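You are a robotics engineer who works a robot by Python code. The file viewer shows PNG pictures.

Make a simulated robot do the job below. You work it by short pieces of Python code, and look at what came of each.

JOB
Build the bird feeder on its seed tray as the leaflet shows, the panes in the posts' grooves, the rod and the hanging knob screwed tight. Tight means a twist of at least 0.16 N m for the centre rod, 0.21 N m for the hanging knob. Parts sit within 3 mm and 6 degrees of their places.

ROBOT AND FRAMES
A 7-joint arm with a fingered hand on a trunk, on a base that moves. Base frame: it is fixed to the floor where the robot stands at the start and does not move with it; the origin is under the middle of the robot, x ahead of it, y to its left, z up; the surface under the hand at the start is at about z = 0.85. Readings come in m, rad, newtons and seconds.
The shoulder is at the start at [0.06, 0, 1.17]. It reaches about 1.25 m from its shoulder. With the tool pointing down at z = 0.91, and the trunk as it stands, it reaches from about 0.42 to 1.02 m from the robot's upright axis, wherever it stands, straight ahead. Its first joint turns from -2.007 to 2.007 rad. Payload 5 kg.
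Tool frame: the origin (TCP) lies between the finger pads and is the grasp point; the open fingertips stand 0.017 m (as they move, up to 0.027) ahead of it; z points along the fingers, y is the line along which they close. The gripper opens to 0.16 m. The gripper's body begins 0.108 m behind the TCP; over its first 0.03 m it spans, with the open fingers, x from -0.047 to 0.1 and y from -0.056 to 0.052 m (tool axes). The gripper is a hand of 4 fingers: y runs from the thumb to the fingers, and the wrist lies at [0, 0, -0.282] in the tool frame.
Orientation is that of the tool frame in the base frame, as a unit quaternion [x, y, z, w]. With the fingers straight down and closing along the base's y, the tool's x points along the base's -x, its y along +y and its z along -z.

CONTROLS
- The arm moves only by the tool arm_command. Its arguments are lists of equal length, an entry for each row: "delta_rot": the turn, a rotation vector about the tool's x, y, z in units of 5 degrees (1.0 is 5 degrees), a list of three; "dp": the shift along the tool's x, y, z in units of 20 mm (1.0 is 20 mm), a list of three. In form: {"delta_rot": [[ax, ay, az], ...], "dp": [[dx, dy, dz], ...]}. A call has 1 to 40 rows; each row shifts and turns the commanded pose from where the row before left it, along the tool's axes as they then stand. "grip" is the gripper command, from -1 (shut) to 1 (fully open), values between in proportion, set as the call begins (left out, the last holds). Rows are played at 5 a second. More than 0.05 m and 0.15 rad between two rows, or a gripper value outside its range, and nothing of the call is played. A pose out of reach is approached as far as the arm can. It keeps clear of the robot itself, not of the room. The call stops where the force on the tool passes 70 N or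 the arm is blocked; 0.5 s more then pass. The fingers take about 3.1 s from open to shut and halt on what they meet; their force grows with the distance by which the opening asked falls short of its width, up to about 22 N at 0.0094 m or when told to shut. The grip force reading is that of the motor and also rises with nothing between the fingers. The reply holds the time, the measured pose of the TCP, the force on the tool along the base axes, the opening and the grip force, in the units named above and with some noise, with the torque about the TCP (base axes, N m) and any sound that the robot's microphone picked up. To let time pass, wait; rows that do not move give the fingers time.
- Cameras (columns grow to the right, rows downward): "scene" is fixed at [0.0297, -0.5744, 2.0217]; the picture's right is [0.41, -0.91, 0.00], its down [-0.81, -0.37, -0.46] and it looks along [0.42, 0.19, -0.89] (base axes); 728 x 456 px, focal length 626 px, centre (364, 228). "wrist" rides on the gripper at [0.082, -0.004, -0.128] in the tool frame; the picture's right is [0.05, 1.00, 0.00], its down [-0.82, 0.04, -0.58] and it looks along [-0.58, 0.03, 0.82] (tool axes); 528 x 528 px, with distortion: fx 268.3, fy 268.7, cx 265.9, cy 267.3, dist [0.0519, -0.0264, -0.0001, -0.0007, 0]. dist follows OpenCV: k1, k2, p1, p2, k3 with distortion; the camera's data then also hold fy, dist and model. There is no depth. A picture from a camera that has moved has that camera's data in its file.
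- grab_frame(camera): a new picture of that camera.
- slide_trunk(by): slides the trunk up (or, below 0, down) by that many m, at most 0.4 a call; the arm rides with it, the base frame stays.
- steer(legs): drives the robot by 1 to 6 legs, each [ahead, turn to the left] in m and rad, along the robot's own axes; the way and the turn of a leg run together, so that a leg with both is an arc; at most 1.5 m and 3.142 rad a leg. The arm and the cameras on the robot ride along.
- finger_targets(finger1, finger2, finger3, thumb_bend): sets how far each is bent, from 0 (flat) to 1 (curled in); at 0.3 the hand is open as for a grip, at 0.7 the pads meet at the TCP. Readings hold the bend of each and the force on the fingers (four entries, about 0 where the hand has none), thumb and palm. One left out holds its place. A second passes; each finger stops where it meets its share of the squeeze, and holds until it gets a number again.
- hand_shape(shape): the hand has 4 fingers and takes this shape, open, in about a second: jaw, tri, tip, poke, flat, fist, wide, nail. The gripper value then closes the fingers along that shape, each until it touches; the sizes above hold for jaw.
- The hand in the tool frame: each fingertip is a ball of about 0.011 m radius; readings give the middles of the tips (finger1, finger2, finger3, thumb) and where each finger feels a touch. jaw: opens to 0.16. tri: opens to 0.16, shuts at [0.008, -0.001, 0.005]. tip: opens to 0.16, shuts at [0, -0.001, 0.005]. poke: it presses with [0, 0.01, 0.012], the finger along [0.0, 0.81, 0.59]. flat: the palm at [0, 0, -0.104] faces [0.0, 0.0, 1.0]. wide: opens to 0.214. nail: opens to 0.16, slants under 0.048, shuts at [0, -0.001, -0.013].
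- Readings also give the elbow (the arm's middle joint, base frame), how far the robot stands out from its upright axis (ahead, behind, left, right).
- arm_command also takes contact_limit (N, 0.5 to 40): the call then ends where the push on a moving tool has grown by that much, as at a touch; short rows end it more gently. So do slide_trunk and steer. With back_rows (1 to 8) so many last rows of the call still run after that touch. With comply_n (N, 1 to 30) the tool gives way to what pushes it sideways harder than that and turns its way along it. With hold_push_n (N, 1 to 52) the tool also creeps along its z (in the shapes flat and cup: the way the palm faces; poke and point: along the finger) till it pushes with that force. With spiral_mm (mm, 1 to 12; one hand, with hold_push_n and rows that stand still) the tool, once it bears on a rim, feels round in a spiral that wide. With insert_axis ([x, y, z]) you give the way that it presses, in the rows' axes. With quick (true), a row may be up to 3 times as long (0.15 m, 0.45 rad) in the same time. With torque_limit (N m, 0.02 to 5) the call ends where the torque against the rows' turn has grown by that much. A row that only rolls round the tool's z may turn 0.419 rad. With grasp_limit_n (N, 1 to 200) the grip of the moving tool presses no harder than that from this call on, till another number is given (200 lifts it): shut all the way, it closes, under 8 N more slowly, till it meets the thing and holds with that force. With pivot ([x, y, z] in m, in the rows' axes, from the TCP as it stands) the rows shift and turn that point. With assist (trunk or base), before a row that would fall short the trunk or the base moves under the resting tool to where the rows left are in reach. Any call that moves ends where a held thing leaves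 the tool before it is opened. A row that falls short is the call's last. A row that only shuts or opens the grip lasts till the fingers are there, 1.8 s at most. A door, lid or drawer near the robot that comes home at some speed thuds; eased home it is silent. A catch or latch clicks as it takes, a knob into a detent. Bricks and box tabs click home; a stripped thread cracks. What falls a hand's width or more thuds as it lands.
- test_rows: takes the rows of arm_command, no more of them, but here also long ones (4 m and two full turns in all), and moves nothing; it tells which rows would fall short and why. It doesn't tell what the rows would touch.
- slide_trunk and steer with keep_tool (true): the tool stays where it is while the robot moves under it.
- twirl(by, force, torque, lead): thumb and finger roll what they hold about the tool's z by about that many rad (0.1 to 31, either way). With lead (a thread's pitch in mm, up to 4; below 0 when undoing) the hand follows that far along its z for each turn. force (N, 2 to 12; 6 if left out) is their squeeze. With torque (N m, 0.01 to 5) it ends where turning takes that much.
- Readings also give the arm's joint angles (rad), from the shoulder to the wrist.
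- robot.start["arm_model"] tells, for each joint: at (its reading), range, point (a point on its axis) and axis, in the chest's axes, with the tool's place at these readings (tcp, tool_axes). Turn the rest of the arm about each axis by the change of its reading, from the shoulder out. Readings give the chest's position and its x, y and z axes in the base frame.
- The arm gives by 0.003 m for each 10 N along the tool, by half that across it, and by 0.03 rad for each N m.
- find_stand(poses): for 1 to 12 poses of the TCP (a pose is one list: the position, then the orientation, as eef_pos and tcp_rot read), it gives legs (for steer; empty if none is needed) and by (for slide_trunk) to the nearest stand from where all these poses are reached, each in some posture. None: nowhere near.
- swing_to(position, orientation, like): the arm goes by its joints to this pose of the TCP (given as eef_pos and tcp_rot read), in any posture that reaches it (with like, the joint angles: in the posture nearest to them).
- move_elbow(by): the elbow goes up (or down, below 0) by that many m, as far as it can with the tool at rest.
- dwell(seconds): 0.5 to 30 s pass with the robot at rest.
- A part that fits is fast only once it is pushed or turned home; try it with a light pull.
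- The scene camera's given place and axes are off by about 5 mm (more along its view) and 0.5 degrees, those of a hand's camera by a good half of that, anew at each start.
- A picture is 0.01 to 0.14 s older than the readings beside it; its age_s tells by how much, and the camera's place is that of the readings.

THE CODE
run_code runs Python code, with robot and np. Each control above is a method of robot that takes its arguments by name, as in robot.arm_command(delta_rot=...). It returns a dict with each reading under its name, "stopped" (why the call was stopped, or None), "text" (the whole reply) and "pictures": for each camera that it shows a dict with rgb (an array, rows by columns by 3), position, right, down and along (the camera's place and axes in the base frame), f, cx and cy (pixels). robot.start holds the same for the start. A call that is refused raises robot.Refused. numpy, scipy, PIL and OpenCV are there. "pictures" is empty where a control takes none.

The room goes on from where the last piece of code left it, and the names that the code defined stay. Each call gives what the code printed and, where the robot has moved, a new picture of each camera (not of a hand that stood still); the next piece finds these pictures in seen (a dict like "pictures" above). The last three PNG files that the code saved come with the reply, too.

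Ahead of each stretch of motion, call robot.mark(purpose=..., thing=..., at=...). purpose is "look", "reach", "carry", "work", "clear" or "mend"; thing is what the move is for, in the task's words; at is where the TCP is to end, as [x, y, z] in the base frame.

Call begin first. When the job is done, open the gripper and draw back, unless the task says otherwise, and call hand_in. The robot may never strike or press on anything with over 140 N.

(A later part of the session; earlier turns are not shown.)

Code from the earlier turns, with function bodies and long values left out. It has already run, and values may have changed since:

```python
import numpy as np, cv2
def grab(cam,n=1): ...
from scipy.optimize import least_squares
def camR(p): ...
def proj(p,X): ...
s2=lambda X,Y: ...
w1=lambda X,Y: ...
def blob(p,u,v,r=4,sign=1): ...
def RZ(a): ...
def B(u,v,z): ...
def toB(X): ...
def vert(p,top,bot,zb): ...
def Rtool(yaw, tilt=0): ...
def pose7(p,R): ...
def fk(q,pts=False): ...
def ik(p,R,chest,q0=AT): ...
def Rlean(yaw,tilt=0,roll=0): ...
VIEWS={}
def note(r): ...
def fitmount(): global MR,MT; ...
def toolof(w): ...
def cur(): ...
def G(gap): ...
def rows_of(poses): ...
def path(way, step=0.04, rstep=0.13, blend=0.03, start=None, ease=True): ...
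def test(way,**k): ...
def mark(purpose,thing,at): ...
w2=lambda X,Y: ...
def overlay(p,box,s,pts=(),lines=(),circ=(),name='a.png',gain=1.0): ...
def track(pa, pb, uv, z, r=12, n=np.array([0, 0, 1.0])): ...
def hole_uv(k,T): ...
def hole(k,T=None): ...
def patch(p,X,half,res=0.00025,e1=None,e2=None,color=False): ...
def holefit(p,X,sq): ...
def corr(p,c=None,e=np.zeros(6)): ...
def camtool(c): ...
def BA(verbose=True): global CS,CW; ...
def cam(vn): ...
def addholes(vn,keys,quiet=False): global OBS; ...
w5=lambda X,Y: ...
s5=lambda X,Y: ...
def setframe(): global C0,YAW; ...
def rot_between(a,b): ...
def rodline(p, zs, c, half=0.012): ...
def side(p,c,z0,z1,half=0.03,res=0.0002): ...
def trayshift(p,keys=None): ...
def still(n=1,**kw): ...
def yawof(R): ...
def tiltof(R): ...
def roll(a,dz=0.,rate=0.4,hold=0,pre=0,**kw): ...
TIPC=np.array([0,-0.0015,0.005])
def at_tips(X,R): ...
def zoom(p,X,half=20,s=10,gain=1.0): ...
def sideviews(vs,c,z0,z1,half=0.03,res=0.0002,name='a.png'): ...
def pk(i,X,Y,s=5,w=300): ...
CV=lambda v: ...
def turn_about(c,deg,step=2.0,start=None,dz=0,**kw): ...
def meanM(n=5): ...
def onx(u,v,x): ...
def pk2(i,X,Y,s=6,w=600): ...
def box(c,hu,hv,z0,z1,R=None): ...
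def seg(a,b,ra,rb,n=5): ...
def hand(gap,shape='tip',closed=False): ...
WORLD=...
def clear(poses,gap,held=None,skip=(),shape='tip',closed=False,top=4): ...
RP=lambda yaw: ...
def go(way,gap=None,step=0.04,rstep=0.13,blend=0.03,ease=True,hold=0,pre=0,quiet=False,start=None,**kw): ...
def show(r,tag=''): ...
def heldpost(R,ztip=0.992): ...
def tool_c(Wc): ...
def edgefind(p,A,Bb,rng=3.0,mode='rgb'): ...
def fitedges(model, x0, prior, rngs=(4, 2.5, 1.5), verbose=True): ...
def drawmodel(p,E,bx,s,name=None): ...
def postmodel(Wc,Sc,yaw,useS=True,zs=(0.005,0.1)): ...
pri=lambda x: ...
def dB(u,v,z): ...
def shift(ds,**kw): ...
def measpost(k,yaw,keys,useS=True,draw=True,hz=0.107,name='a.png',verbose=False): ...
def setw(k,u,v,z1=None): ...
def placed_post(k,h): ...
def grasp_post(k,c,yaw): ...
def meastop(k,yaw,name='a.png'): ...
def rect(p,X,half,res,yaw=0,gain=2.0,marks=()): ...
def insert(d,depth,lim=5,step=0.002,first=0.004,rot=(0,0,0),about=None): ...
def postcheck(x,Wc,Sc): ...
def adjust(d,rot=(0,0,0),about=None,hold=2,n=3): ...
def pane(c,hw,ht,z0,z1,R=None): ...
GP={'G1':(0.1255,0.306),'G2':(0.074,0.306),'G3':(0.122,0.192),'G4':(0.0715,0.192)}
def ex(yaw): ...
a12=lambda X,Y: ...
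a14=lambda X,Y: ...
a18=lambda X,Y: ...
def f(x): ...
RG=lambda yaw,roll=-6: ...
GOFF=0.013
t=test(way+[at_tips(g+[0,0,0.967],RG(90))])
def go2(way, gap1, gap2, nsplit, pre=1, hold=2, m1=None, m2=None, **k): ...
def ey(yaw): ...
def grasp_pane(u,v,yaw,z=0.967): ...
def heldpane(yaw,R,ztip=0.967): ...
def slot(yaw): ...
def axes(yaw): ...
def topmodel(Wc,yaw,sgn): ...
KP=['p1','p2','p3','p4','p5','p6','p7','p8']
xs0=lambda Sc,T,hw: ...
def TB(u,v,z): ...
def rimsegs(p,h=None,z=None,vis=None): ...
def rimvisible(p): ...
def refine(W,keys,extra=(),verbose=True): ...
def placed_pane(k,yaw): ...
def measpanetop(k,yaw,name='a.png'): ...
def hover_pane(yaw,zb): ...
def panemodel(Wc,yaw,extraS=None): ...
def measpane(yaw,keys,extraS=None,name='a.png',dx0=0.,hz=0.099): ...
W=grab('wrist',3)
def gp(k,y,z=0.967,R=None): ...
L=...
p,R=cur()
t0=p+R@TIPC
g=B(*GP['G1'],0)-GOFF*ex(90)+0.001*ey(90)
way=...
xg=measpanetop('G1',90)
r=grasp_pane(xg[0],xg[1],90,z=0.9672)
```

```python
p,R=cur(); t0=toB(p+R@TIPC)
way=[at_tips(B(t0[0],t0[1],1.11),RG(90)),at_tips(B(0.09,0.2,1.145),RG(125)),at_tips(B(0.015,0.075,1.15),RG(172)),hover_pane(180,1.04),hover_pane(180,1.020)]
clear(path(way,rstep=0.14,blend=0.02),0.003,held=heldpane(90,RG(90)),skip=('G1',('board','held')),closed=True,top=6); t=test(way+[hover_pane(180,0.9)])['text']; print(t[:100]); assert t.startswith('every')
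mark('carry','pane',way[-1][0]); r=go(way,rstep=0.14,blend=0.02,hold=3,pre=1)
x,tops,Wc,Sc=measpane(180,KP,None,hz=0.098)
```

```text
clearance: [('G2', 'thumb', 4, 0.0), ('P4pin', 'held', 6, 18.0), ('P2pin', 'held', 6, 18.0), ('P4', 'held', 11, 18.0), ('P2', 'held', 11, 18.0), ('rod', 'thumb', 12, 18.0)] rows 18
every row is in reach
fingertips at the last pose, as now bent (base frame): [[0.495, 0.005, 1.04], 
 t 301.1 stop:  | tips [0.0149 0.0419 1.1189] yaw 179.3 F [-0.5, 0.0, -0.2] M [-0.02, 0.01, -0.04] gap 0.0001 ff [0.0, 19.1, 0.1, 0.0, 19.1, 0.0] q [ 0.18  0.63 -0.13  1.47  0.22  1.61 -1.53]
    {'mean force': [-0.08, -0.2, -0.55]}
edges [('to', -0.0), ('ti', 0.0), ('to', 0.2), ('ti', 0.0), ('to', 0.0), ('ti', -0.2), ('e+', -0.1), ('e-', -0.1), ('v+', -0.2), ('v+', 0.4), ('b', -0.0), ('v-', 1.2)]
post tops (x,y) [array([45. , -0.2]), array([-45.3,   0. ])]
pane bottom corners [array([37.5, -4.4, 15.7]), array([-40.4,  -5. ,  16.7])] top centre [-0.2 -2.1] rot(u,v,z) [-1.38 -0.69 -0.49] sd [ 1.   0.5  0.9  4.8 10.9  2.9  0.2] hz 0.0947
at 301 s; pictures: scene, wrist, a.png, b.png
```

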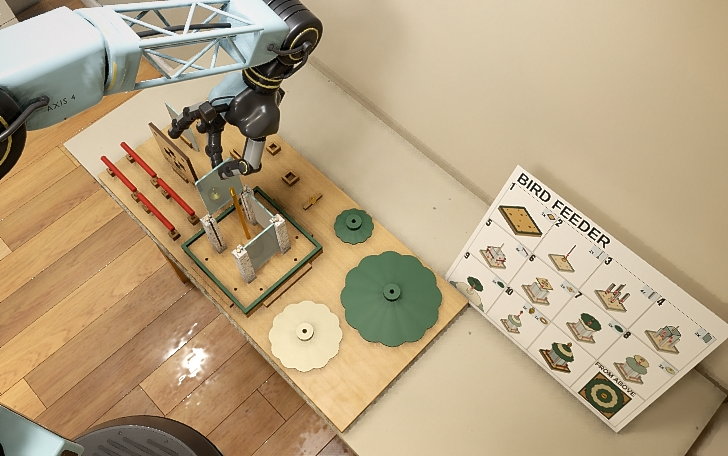

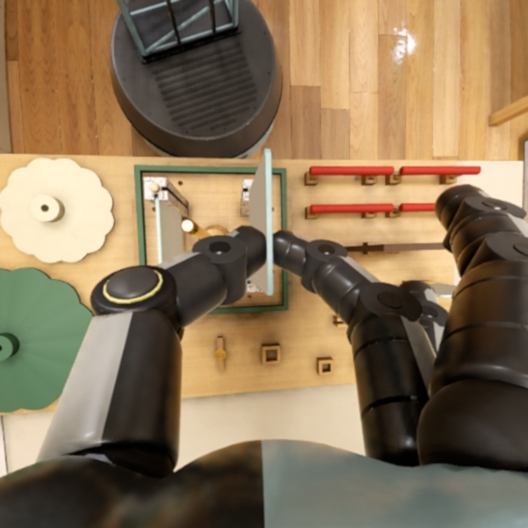

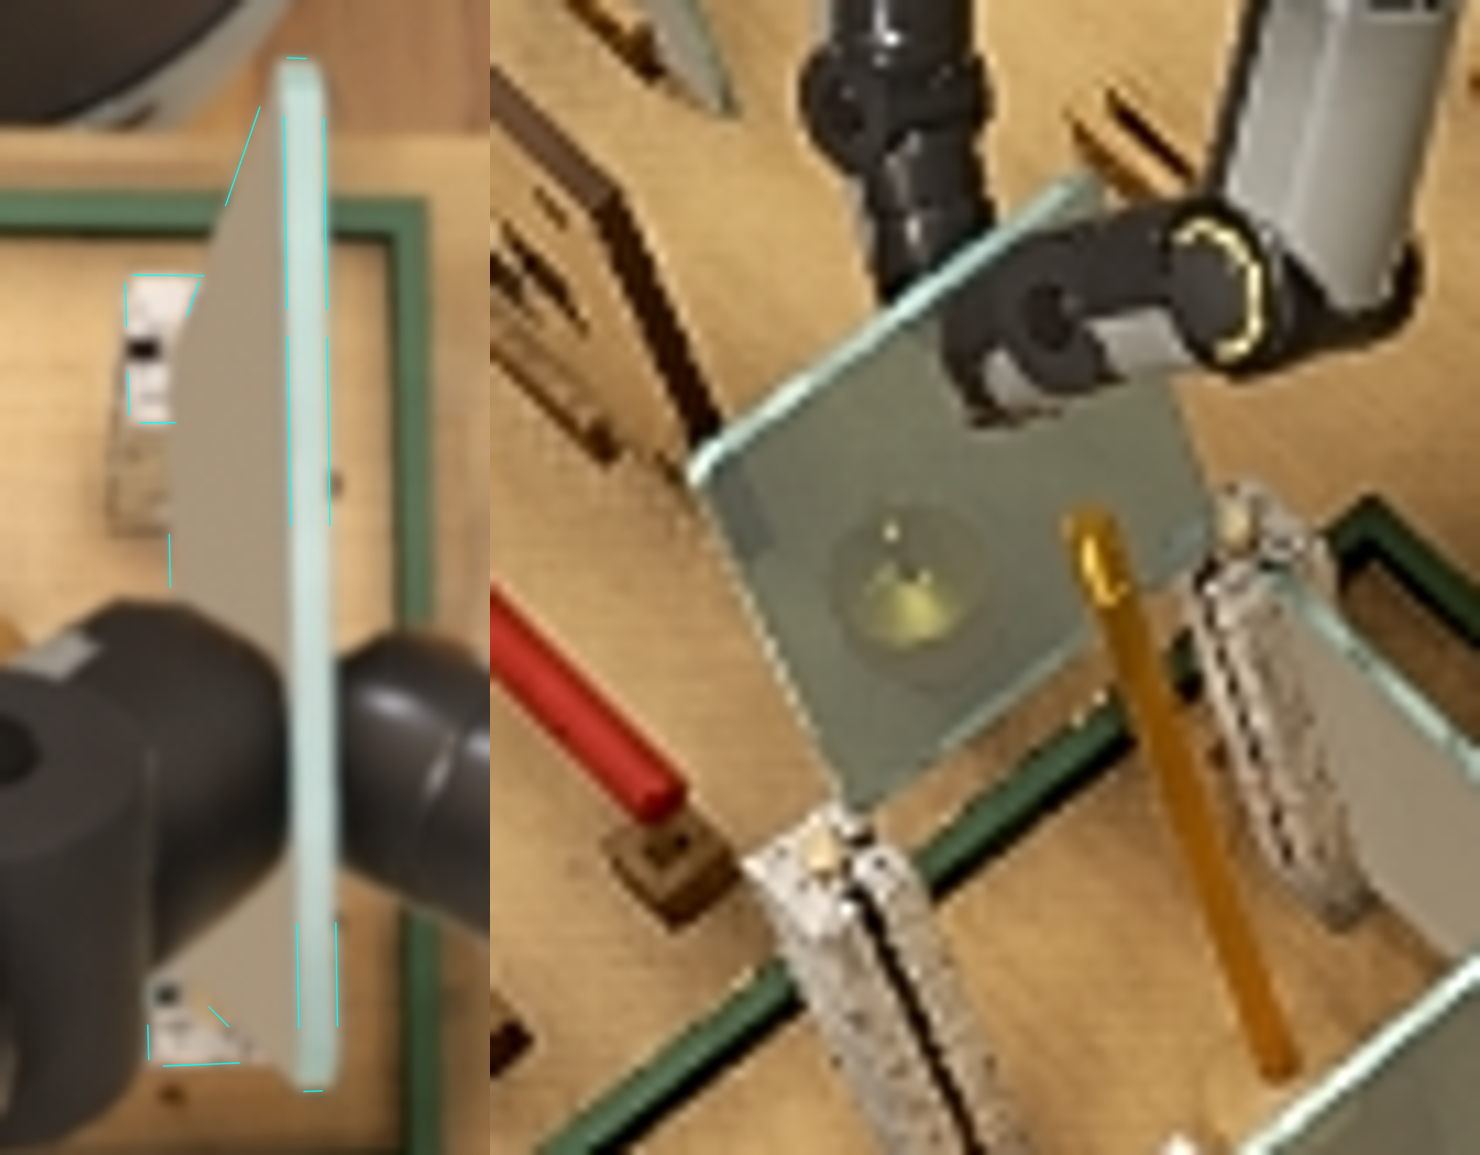

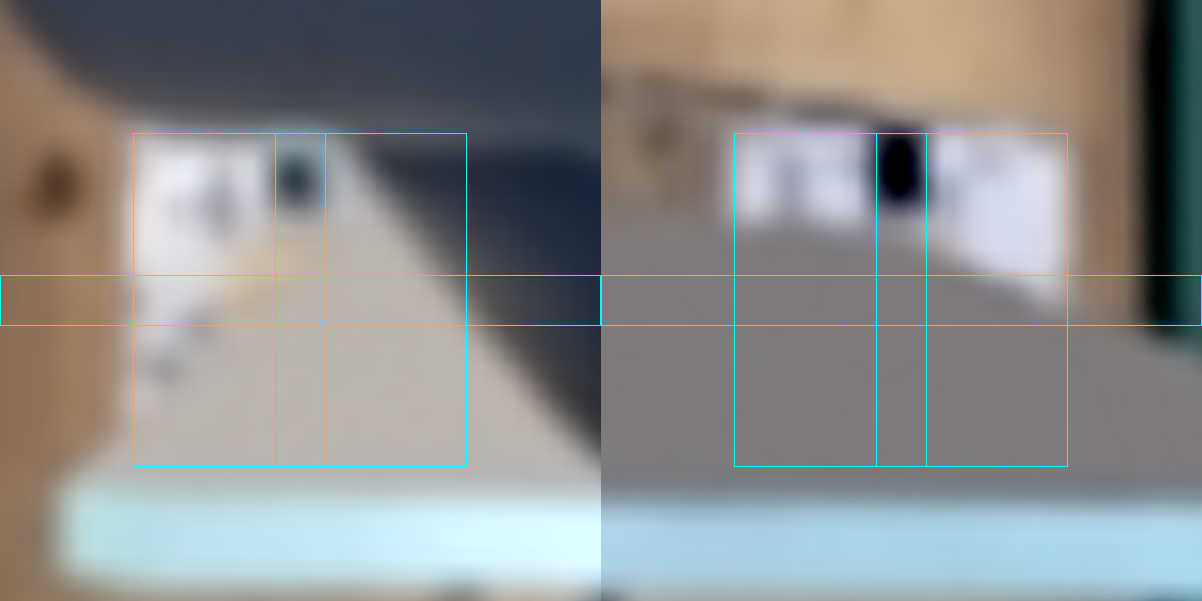

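```python
xs180=lambda Sc,T,hw:[(Sc,T(hw,1,0.01),T(hw,1,0.04),'chroma',0.3,'sL'),(Sc,T(hw,1,0.06),T(hw,1,0.095),'chroma',0.3,'sL'),(Sc,T(-hw,-1,0.02),T(-hw,-1,0.045),'chroma',0.3,'sR'),(Sc,T(0.03,-1,0),T(0.012,-1,0),'chroma',0.3,'sb'),(Sc,T(0.012,-1,0),T(-0.006,-1,0),'chroma',0.3,'sb')]
x,tops,Wc,Sc=measpane(180,KP,xs180,hz=0.096)
```

```text
edges [('to', -0.0), ('ti', 0.1), ('to', 0.1), ('ti', 0.1), ('to', -0.0), ('ti', -0.2), ('e+', -0.1), ('e-', 0.1), ('v+', 0.3), ('v+', 0.6), ('b', 0.0), ('v-', 1.3), ('sL', -0.2), ('sL', -0.1), ('sR', -0.9), ('sb', 0.1), ('sb', 0.2)]
post tops (x,y) [array([45. , -0.2]), array([-45.3,   0. ])]
pane bottom corners [array([38.9, -4.3, 14.6]), array([-39.1,  -4.9,  14.6])] top centre [-0.1 -1.9] rot(u,v,z) [-1.42  0.01 -0.43] sd [0.5 0.3 0.7 2.8 5.7 2.6 0.2] hz 0.0963
at 301 s; pictures: a.png, b.png
```

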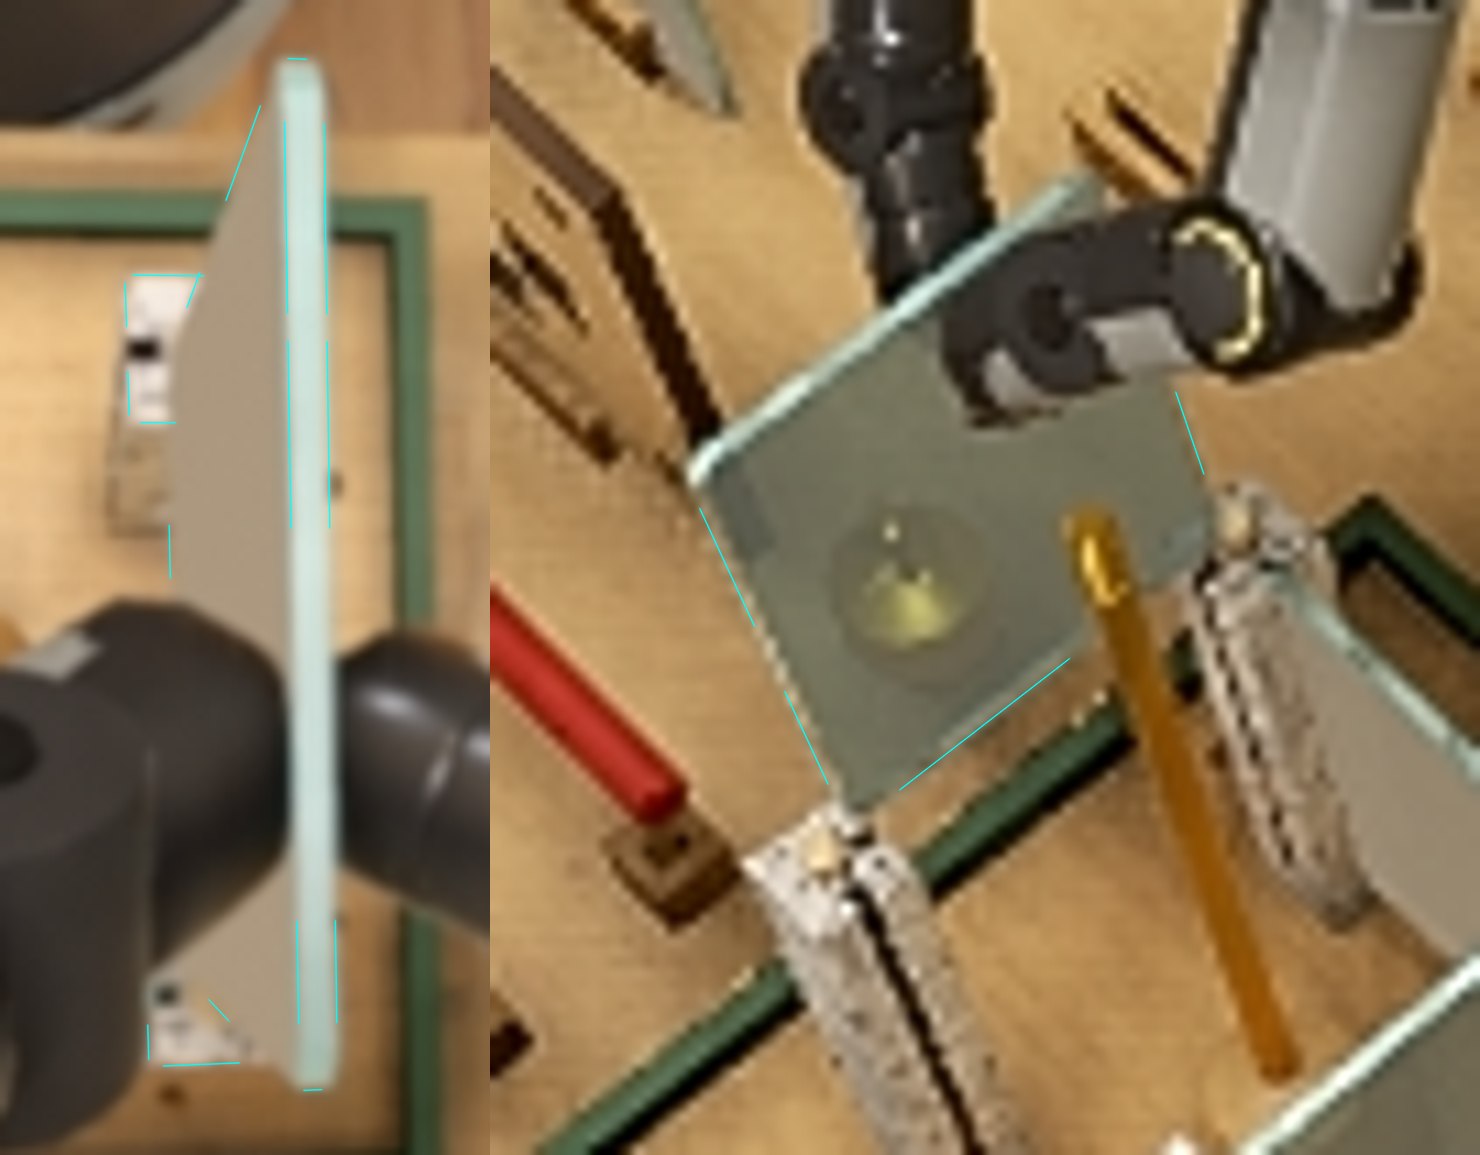

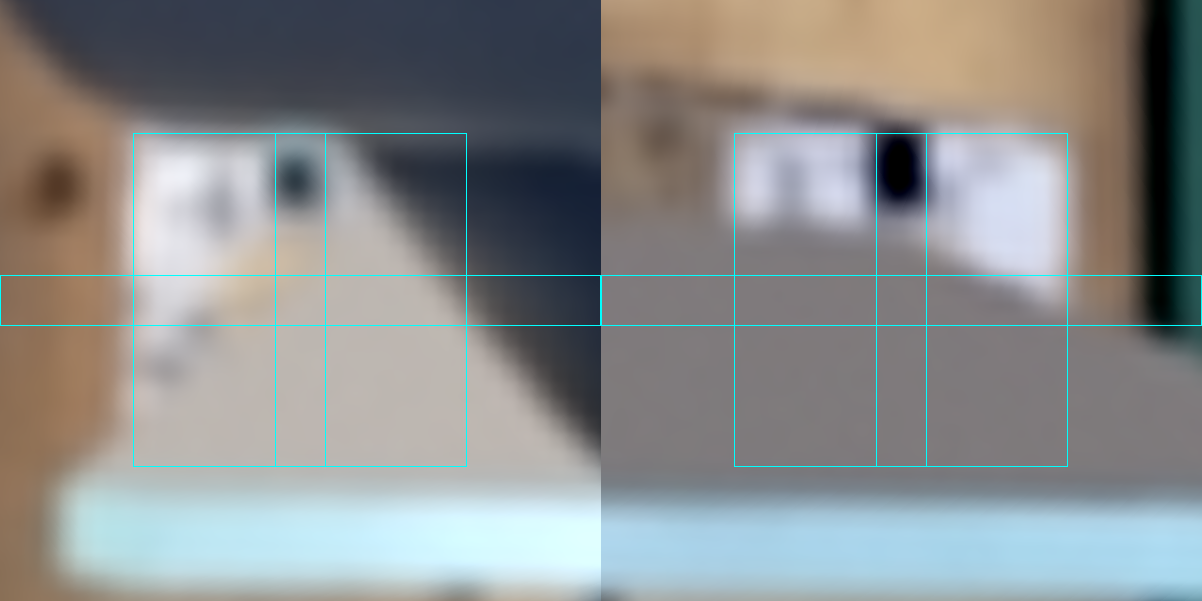

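```python
r=adjust(0.0045*ey(180)+[0,0,-0.0105],(1.42,0,0.43),x[:3],n=4)
x,tops,Wc,Sc=measpane(180,KP,xs180,hz=0.096)
```

```text
t 302.5 stop:  | tips [0.0156 0.0457 1.1097] yaw 179.8 F [-0.6, 0.1, -1.5] M [-0.01, -0.02, 0.01] gap 0.0001 ff [0.0, 19.1, 0.0, 0.1, 19.1, 0.0] q [ 0.18  0.64 -0.12  1.48  0.23  1.59 -1.54]
    {'mean force': [-0.07, -0.04, -0.44]}
edges [('to', -0.0), ('ti', 0.1), ('to', -0.0), ('ti', 0.1), ('to', -0.1), ('ti', -0.1), ('e+', -0.1), ('e-', 0.1), ('v+', 0.5), ('v+', 0.7), ('b', 0.1), ('v-', 0.4), ('sL', -0.8), ('sL', -0.9), ('sR', -0.6), ('sb', 0.1), ('sb', 0.0)]
post tops (x,y) [array([46.8, -0.2]), array([-47.5,   3.6])]
pane bottom corners [array([37.9,  0.9,  4.1]), array([-40.1,   0.5,   3.8])] top centre [-1.6  1.7] rot(u,v,z) [-0.57  0.27 -0.27] sd [0.7 0.3 0.9 3.1 7.  2.6 0.3] hz 0.0971
at 303 s; pictures: scene, wrist, a.png, b.png
```

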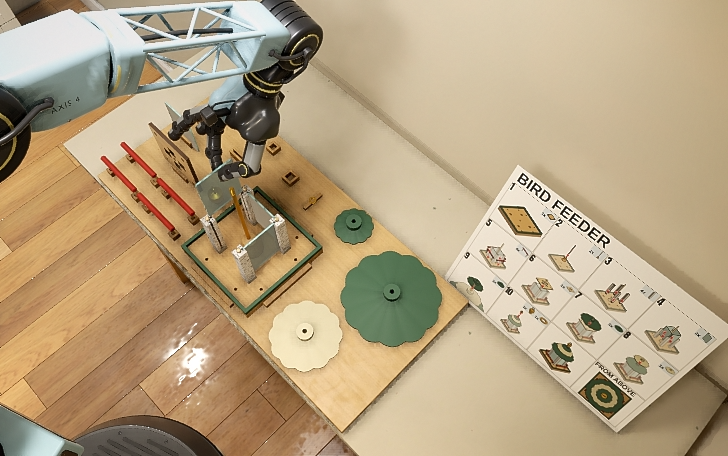

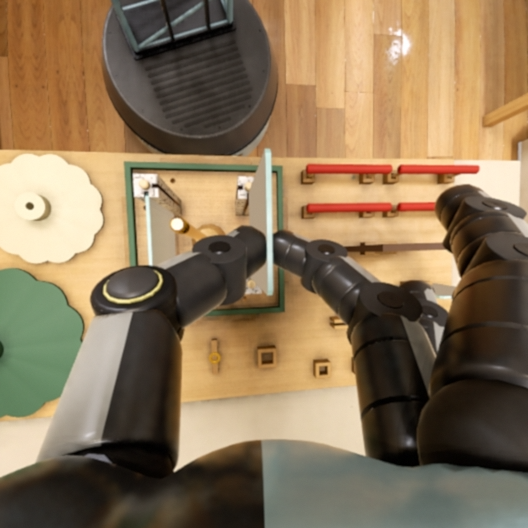

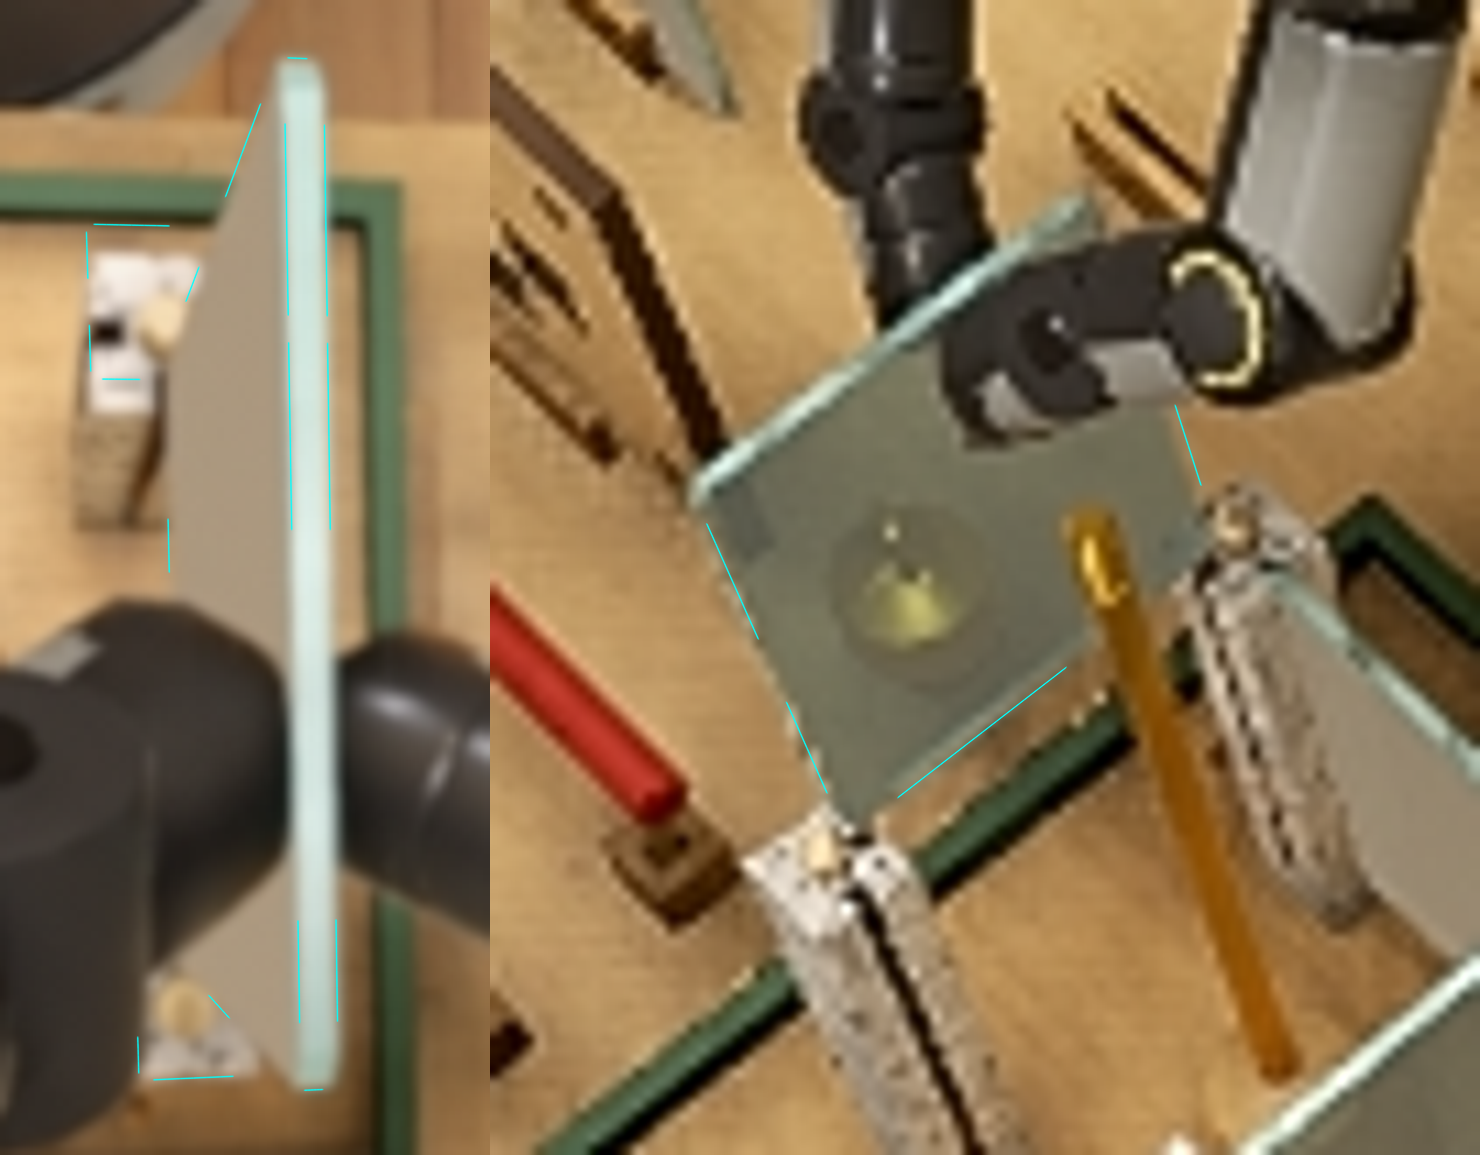

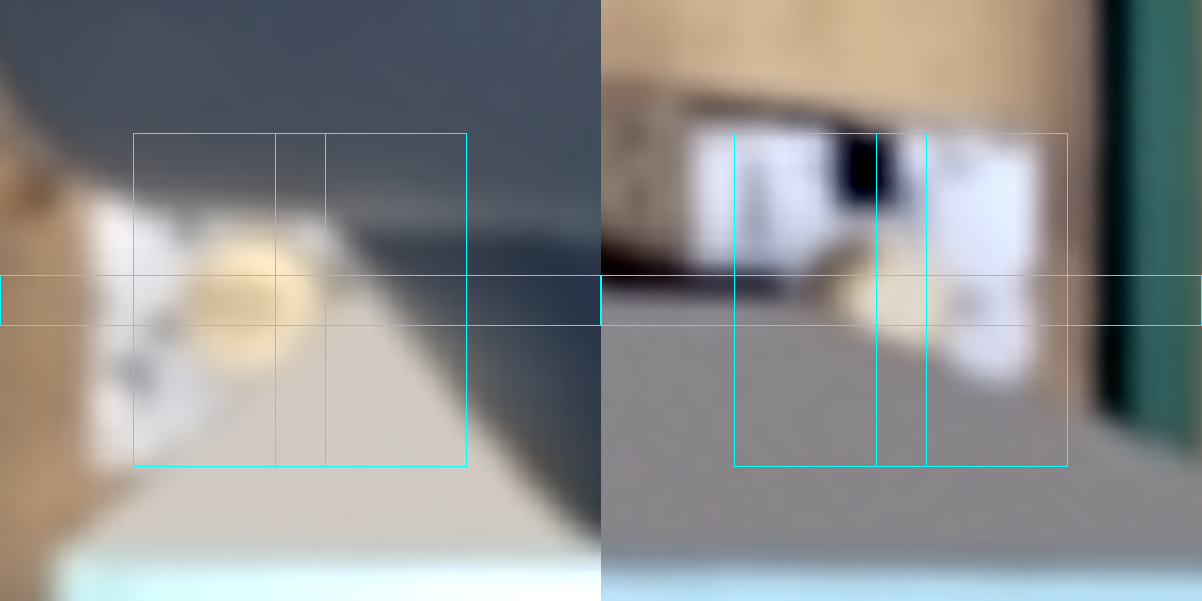

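```python
def refine(W,keys,extra=(),verbose=True):
    best=(-1,None); R=camR(W)
    for a in (0,-0.004,0.004,-0.008,0.008,-0.012,0.012):
        for b in (0,-0.004,0.004,-0.008,0.008):
            e=np.r_[0,0,0,R[:,0]*a+R[:,1]*b]; n=len(rimvisible(corr(W,None,e)))
            if n>best[0]: best=(n,e)
    e=best[1]
    for it in range(3):
        p=corr(W,None,e); ob=list(extra); ok=rimvisible(p); segs=[s_ for s_ in rimsegs(p) if s_[5] in ok]; eo=[edgefind(p,s_[1],s_[2],(3,2,1.5)[it])[0] for s_ in segs]
        for k in keys:
            q=proj(p,hole(k))
            if q.min()<12 or q.max()>516 or (hole(k)-p['position'])@p['along']<0.03: continue
            uv,sz=holefit(p,hole(k),k[0]=='s')
            if ((10.8<sz<13) if k[0]=='s' else (4.2<sz<6.6)) and np.linalg.norm(uv-q)<(4,2,1.5)[it]: ob.append((hole(k),uv,k))
        def f(e):
            p=corr(W,None,e); out=[(proj(p,o[0])-o[1])/0.25 for o in ob]
            for s_,q in zip(segs,eo):
                m=(s_[1]+s_[2])/2; h=(s_[2]-s_[1])*0.2; a,b=proj(p,m-h),proj(p,m+h); d=(b-a)/np.linalg.norm(b-a); out.append([(d[0]*(q-a)[1]-d[1]*(q-a)[0])/0.3])
            return np.concatenate(out+[e/np.array([.0008]*3+[.0025]*3)])
        s=least_squares(f,e,x_scale=0.001,loss='soft_l1'); e=s.x
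    print('refine',np.round(e*1000,1),[o[2] for o in ob],'rim',len(segs),len({o[:2] for o in ok}),'rms',round(float(np.std(s.fun[:-6])*0.28),2) if len(s.fun)>6 else None)
    return corr(W,None,e)
x,tops,Wc,Sc=measpane(180,KP,xs180,hz=0.096)
```

```text
refine [-0.6  0.5  0.2  2.1  3.7  0.2] ['p6'] rim 12 3 rms 0.11
edges [('to', -0.0), ('ti', 0.1), ('to', -0.0), ('ti', 0.1), ('to', -0.1), ('ti', -0.1), ('e+', -0.1), ('e-', 0.1), ('v+', 0.2), ('v+', 0.6), ('b', 0.0), ('v-', 0.2), ('sL', -0.2), ('sL', -0.2), ('sR', -0.1), ('sb', 0.2), ('sb', 0.1)]
post tops (x,y) [array([44.8,  0.2]), array([-45.8,   3.6])]
pane bottom corners [array([38.8,  1. ,  4.2]), array([-39.2,   0.5,   4.1])] top centre [-0.2  1.8] rot(u,v,z) [-0.56  0.01 -0.34] sd [0.4 0.2 0.8 2.2 4.5 2.3 0.2] hz 0.0968
at 303 s; pictures: a.png, b.png
```

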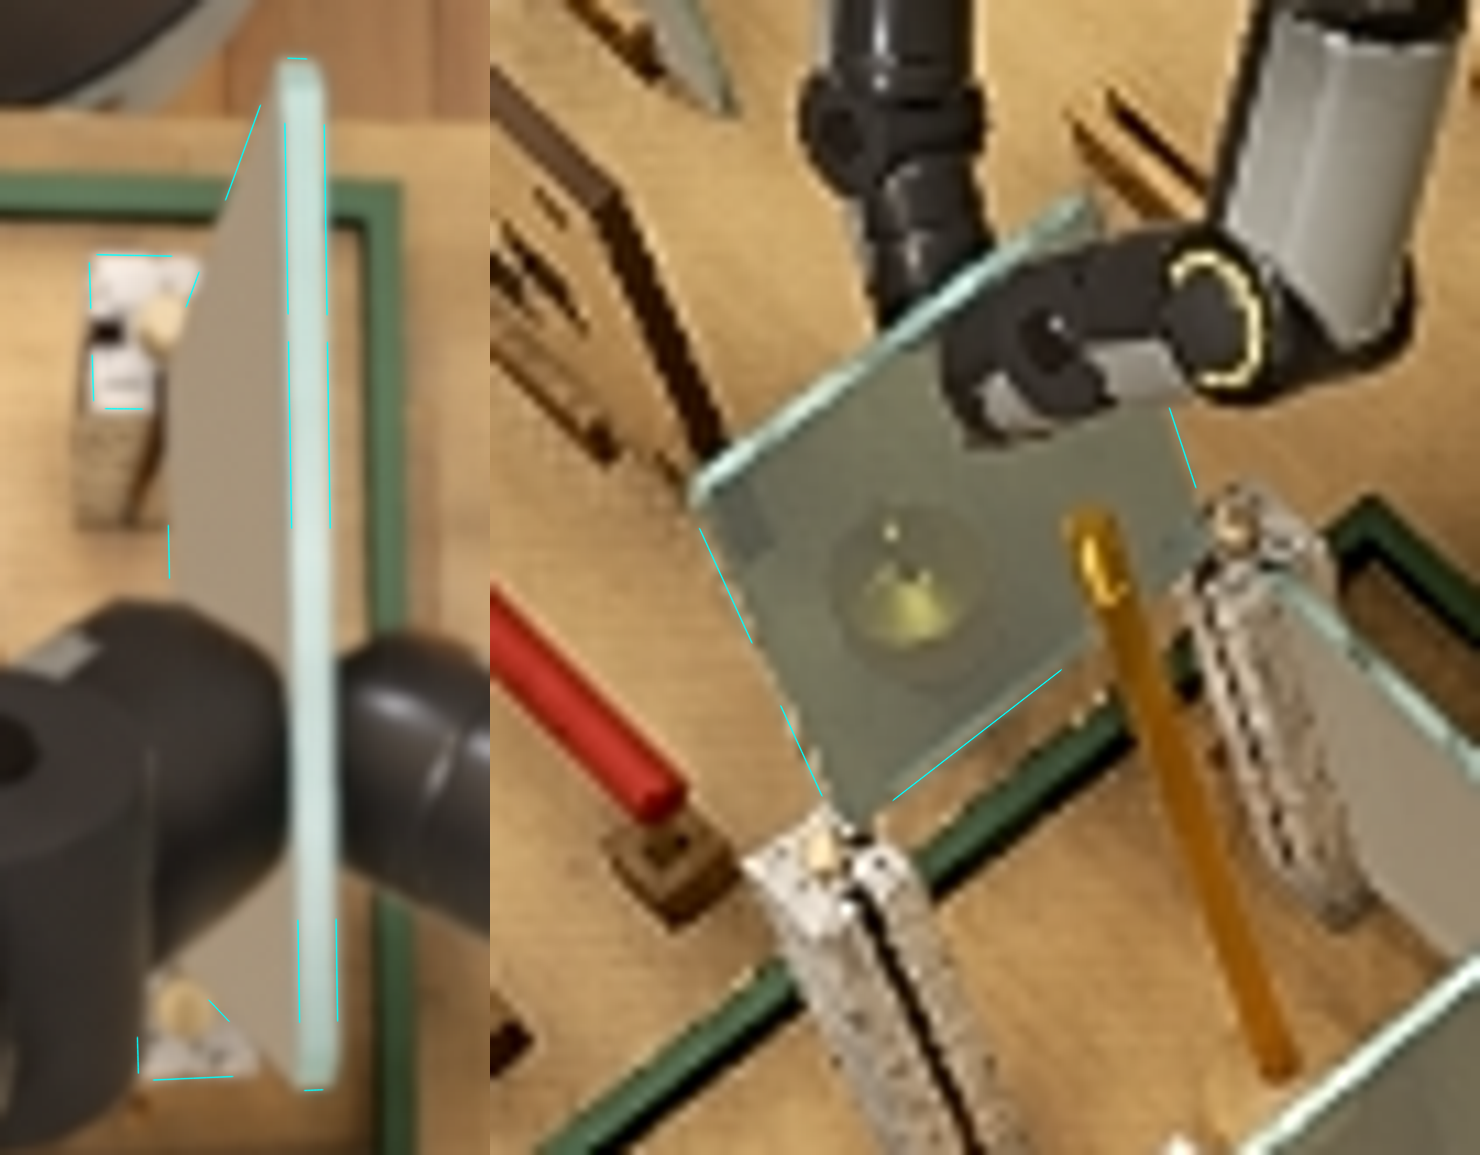

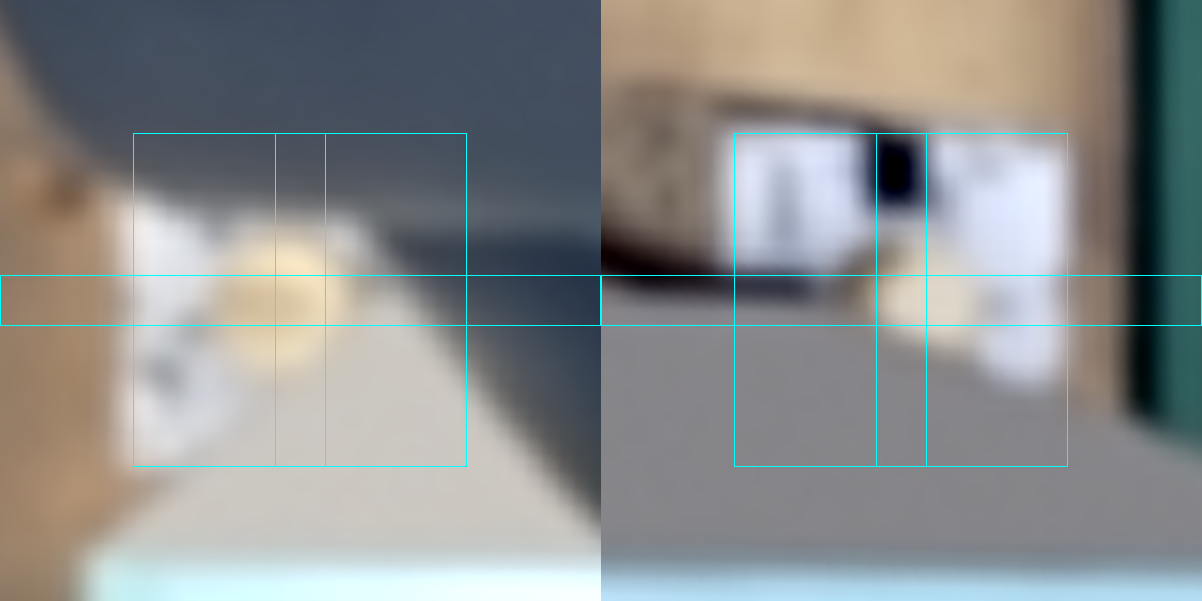

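```python
import inspect
mark('carry','pane',B(0,0.045,0.996))
r=insert(-0.0002*ex(180)-0.0006*ey(180),0.016,lim=2,step=0.0015,first=0.001,rot=(0.3,0,0.3),about=x[:3])
print(cur())
```

```text
t 305.7 stop:  | tips [0.0145 0.0447 1.0905] yaw -179.3 F [0.7, 0.4, -0.3] M [0.01, -0.02, -0.03] gap 0.0001 ff [0.0, 19.6, 0.0, 0.1, 19.8, 0.1] q [ 0.19  0.65 -0.11  1.49  0.23  1.57 -1.56]
(array([ 0.4644, -0.11  ,  1.0949]), array([[-0.7981,  0.4007, -0.4499],
       [ 0.2835,  0.9087,  0.3064],
       [ 0.5316,  0.117 , -0.8389]]))
at 306 s; pictures: scene, wrist
```

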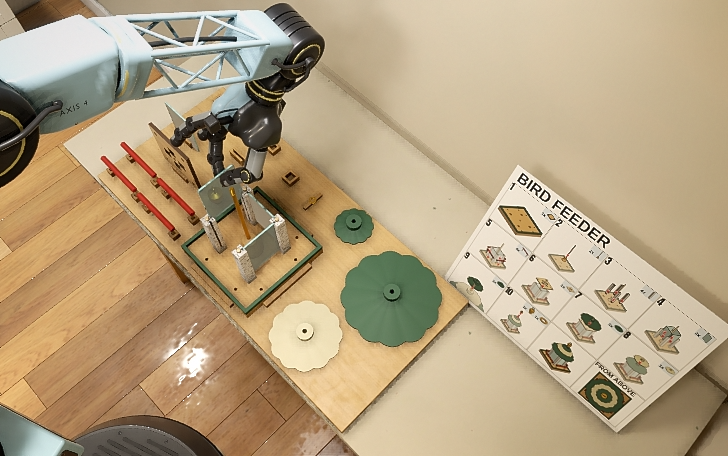

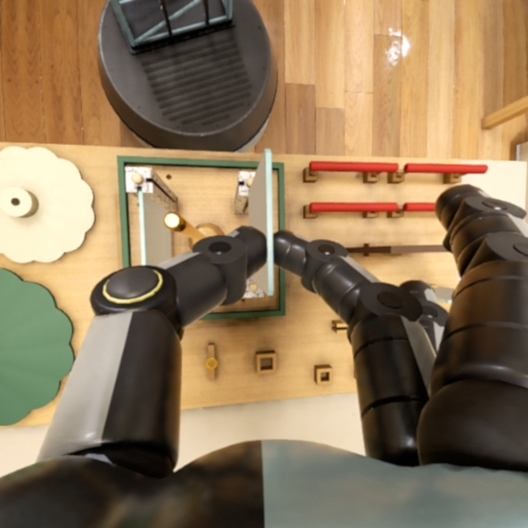

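```python
VIEWS['w25']=seen['wrist'] if False else VIEWS.get('w25')
print({k:type(v) for k,v in list(VIEWS.items())[:3]})
r=shift([np.array([0,0,-0.099])],step=0.005,ease=False,contact_limit=4)
```

```text
{'w0': <class 'dict'>, 's0': <class 'dict'>, 'w1': <class 'dict'>}
 t 310.4 stop: stopped in row 20: the force on the tool changed by as much as was ask | tips [0.0138 0.0468 0.9968] yaw -179.2 F [-0.2, -0.4, 2.1] M [0.0, 0.0, -0.01] gap 0.0001 ff [0.0, 21.2, 0.0, 0.0, 21.4, 0.0] q [ 0.19  0.75 -0.11  1.54  0.24  1.42 -1.59]
at 310 s; pictures: scene, wrist
```

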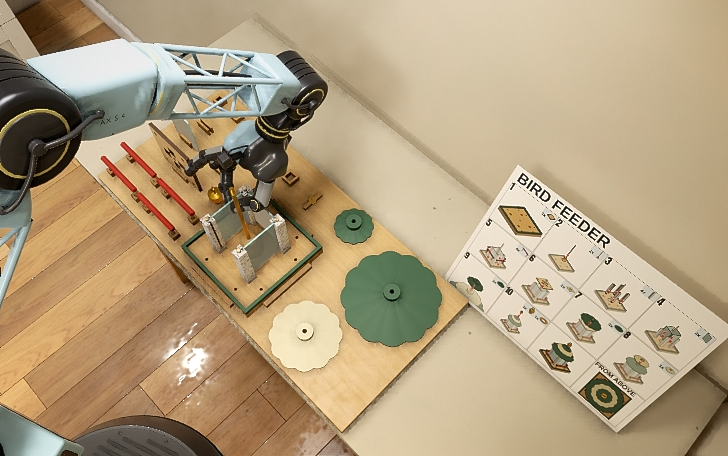

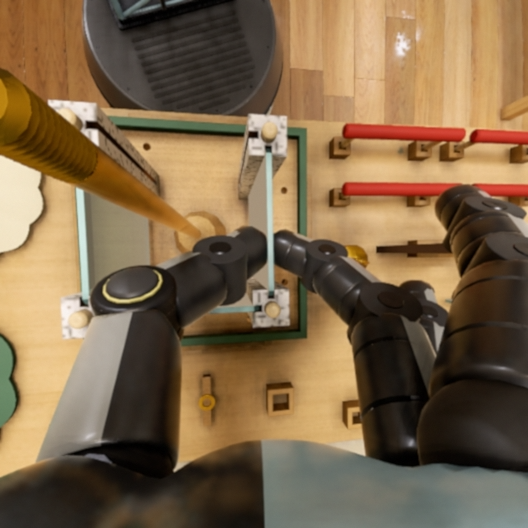

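```python
VIEWS['w25']=grab('wrist',3)
placed_pane('G1',180)
print(type(RG),type(RP),TIPC,GOFF)
import dis
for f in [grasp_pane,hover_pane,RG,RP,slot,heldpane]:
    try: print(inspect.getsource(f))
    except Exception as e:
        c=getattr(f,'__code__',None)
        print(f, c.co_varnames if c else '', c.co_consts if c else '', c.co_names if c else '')
```

```text
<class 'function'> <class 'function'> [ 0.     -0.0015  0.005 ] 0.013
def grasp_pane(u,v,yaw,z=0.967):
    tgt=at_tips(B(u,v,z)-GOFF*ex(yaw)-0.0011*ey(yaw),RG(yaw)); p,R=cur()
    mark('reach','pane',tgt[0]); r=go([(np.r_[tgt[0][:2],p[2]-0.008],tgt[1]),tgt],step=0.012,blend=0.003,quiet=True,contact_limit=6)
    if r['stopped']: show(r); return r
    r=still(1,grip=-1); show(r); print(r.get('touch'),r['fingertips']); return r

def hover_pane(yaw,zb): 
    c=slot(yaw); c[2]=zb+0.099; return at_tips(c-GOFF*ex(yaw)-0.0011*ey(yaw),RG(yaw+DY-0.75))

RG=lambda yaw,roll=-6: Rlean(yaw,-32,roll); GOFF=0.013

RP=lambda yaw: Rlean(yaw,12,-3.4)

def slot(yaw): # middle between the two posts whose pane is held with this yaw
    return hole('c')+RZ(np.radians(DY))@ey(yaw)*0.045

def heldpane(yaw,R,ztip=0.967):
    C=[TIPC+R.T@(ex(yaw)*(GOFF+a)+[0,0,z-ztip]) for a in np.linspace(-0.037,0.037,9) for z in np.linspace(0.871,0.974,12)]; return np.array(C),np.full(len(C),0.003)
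at 310 s; pictures: none, as the robot has not moved
```

```python
p,R=cur(); u,v=GP['G2']
t0=toB(p+R@TIPC); print(t0)
hov=at_tips(B(u,v,0.996)-GOFF*ex(270)-0.0011*ey(270),RG(270))
way=[(p+[0,0,0.03],R),at_tips(B(0.02,0.10,1.06),RG(185)),at_tips(B(0.06,0.26,1.06),RG(250)),(hov[0]+[0,0,0.03],hov[1]),hov]
P=path(way); clear(P,0.012,top=8); print(test(way)['text'][:400])
```

```text
[0.0138 0.0468 0.9968]
clearance: [('G1', 'thumb', 3, 0.5), ('G1', 'finger', 6, 0.0), ('G3', 'thumb', 6, 0.0), ('rod', 'thumb', 8, 0.0), ('P4', 'thumb', 10, 0.5), ('P4', 'finger', 11, 0.0), ('G2', 'finger', 13, 17.0), ('G2', 'thumb', 14, 17.0)] rows 17
every row is in reach
fingertips at the last pose, as now bent (base frame): [[0.518, 0.144, 1.02], [0.605, 0.133, 0.995], [0.535, 0.191, 0.988], [0.624, 0.126, 0.996]]
at 310 s; pictures: scene, wrist
```

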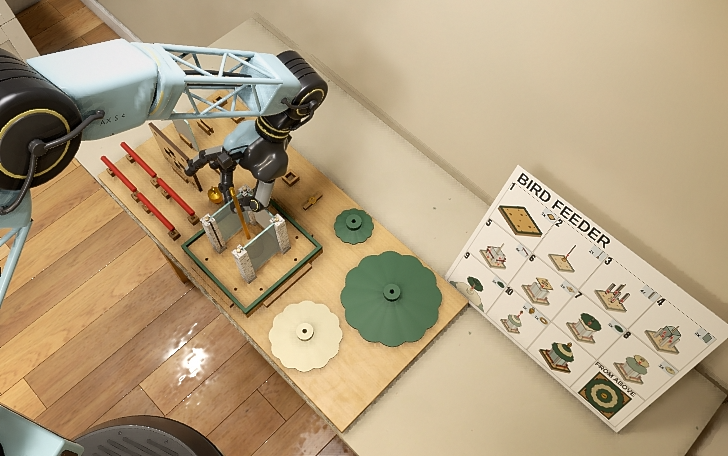

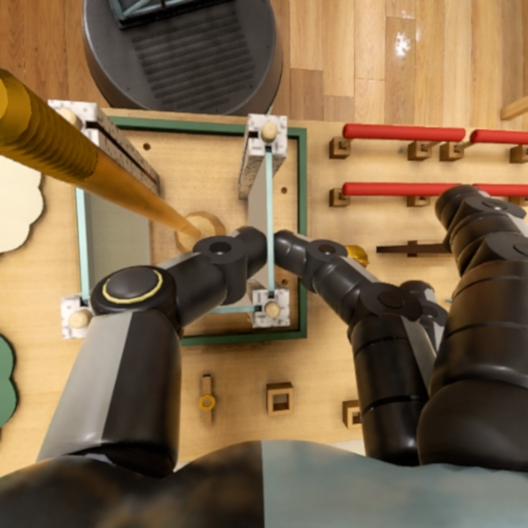

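```python
g=at_tips(B(u,v,0.967)-GOFF*ex(270)-0.0011*ey(270),RG(270)); clear([hov,g],0.02,top=6)
mark('clear','pane',p+[0,0,0.03])
still(1,grip=G(0.010))
mark('reach','pane',hov[0])
r=go(way,hold=2)
xg=measpanetop('G2',270)
```

```text
clearance: [('G2', 'finger', 7, 0.75), ('G2', 'thumb', 10, 0.75), ('ceil', 'finger', 17, 1.0), ('ceil', 'idle', 39, 1.0), ('perches', 'idle', 50, 1.0), ('ceil', 'thumb', 67, 0.25)] rows 1
 t 315.9 stop:  | tips [0.0753 0.322  0.9944] yaw -90.2 F [-0.2, 0.4, -0.4] M [-0.02, -0.02, 0.01] gap 0.0096 ff [0.1, 0.1, 0.1, 0.1, 0.1, 0.1] q [-0.25  0.98  0.12  1.09 -0.45  1.55 -2.3 ]
    {'mean force': [-0.35, -0.15, -0.24]}
edges [('to', -0.1), ('ti', 0.1), ('to', 0.0), ('ti', 0.0), ('e+', -0.7), ('e-', 1.2)]
pane top [0.0764 0.3096] -0.05605185604420833
at 316 s; pictures: scene, wrist, a.png
```

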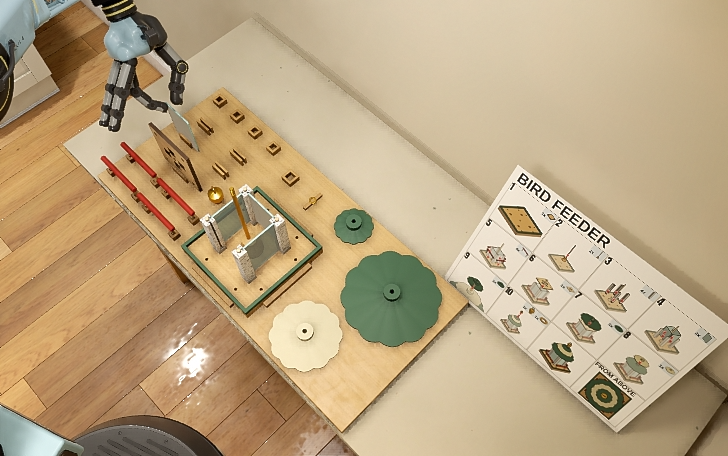

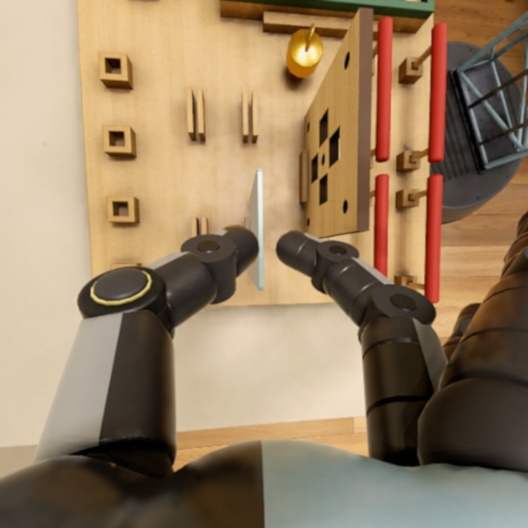

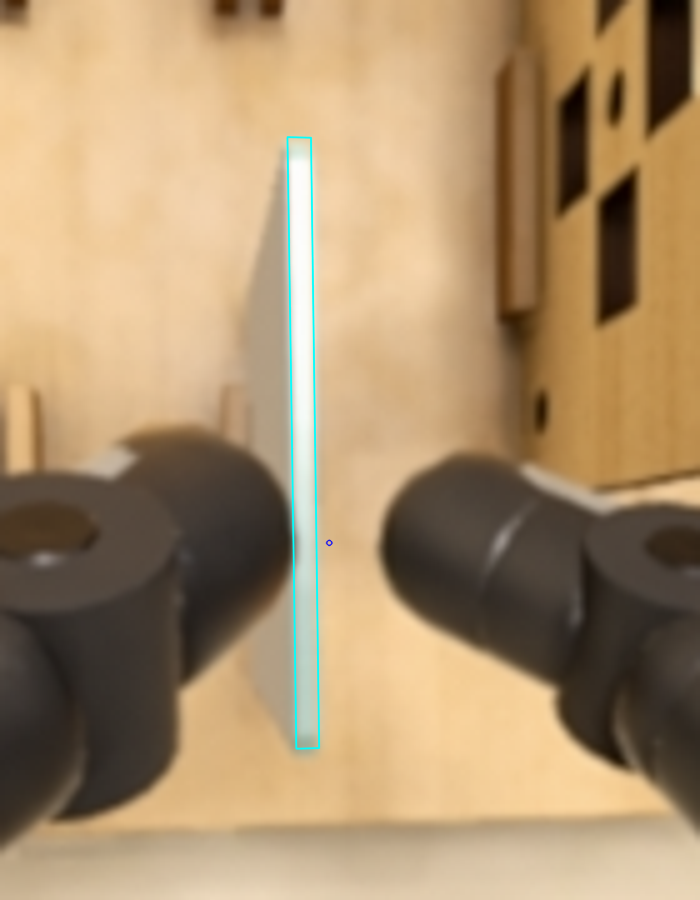

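```python
VIEWS['w26']=grab('wrist',3); VIEWS['s26']=grab('scene',4)
u,v=xg[0],xg[1]; yaw=270
tgt=at_tips(B(u,v,0.967)-GOFF*ex(yaw)-0.0011*ey(yaw),RG(yaw)); p,R=cur()
mark('reach','pane',tgt[0]); r=go([(np.r_[tgt[0][:2],p[2]-0.008],tgt[1]),tgt],gap=0.015,step=0.012,blend=0.003,quiet=True,contact_limit=6)
show(r)
if not r['stopped']:
    r=still(1,grip=-1); show(r); print(r.get('touch'),r['fingertips'])
```

```text
t 317.7 stop:  | tips [0.0771 0.3235 0.9663] yaw -89.9 F [-0.2, -0.1, -0.4] M [-0.01, -0.01, 0.02] gap 0.015 ff [0.1, 0.0, 0.1, 0.0, 0.1, 0.0] q [-0.24  1.01  0.12  1.09 -0.45  1.52 -2.3 ]
 t 319.2 stop:  | tips [0.0772 0.3236 0.9663] yaw -89.9 F [0.0, -0.1, -0.4] M [-0.01, 0.0, 0.0] gap 0.0 ff [0.0, 20.0, 0.1, 0.1, 19.9, 0.1] q [-0.24  1.01  0.12  1.09 -0.45  1.52 -2.3 ]
    {'mean force': [0.1, -0.09, -0.08]}
[None, [0.0002, 0.0018, 0.0044], None, [-0.0003, -0.0007, 0.0041]] [[0.0305, 0.1121, -0.0049], [-0.0002, 0.0098, 0.0048], [-0.0302, 0.1134, -0.0043], [0.0003, -0.0098, 0.0029]]
at 319 s; pictures: scene, wrist
```

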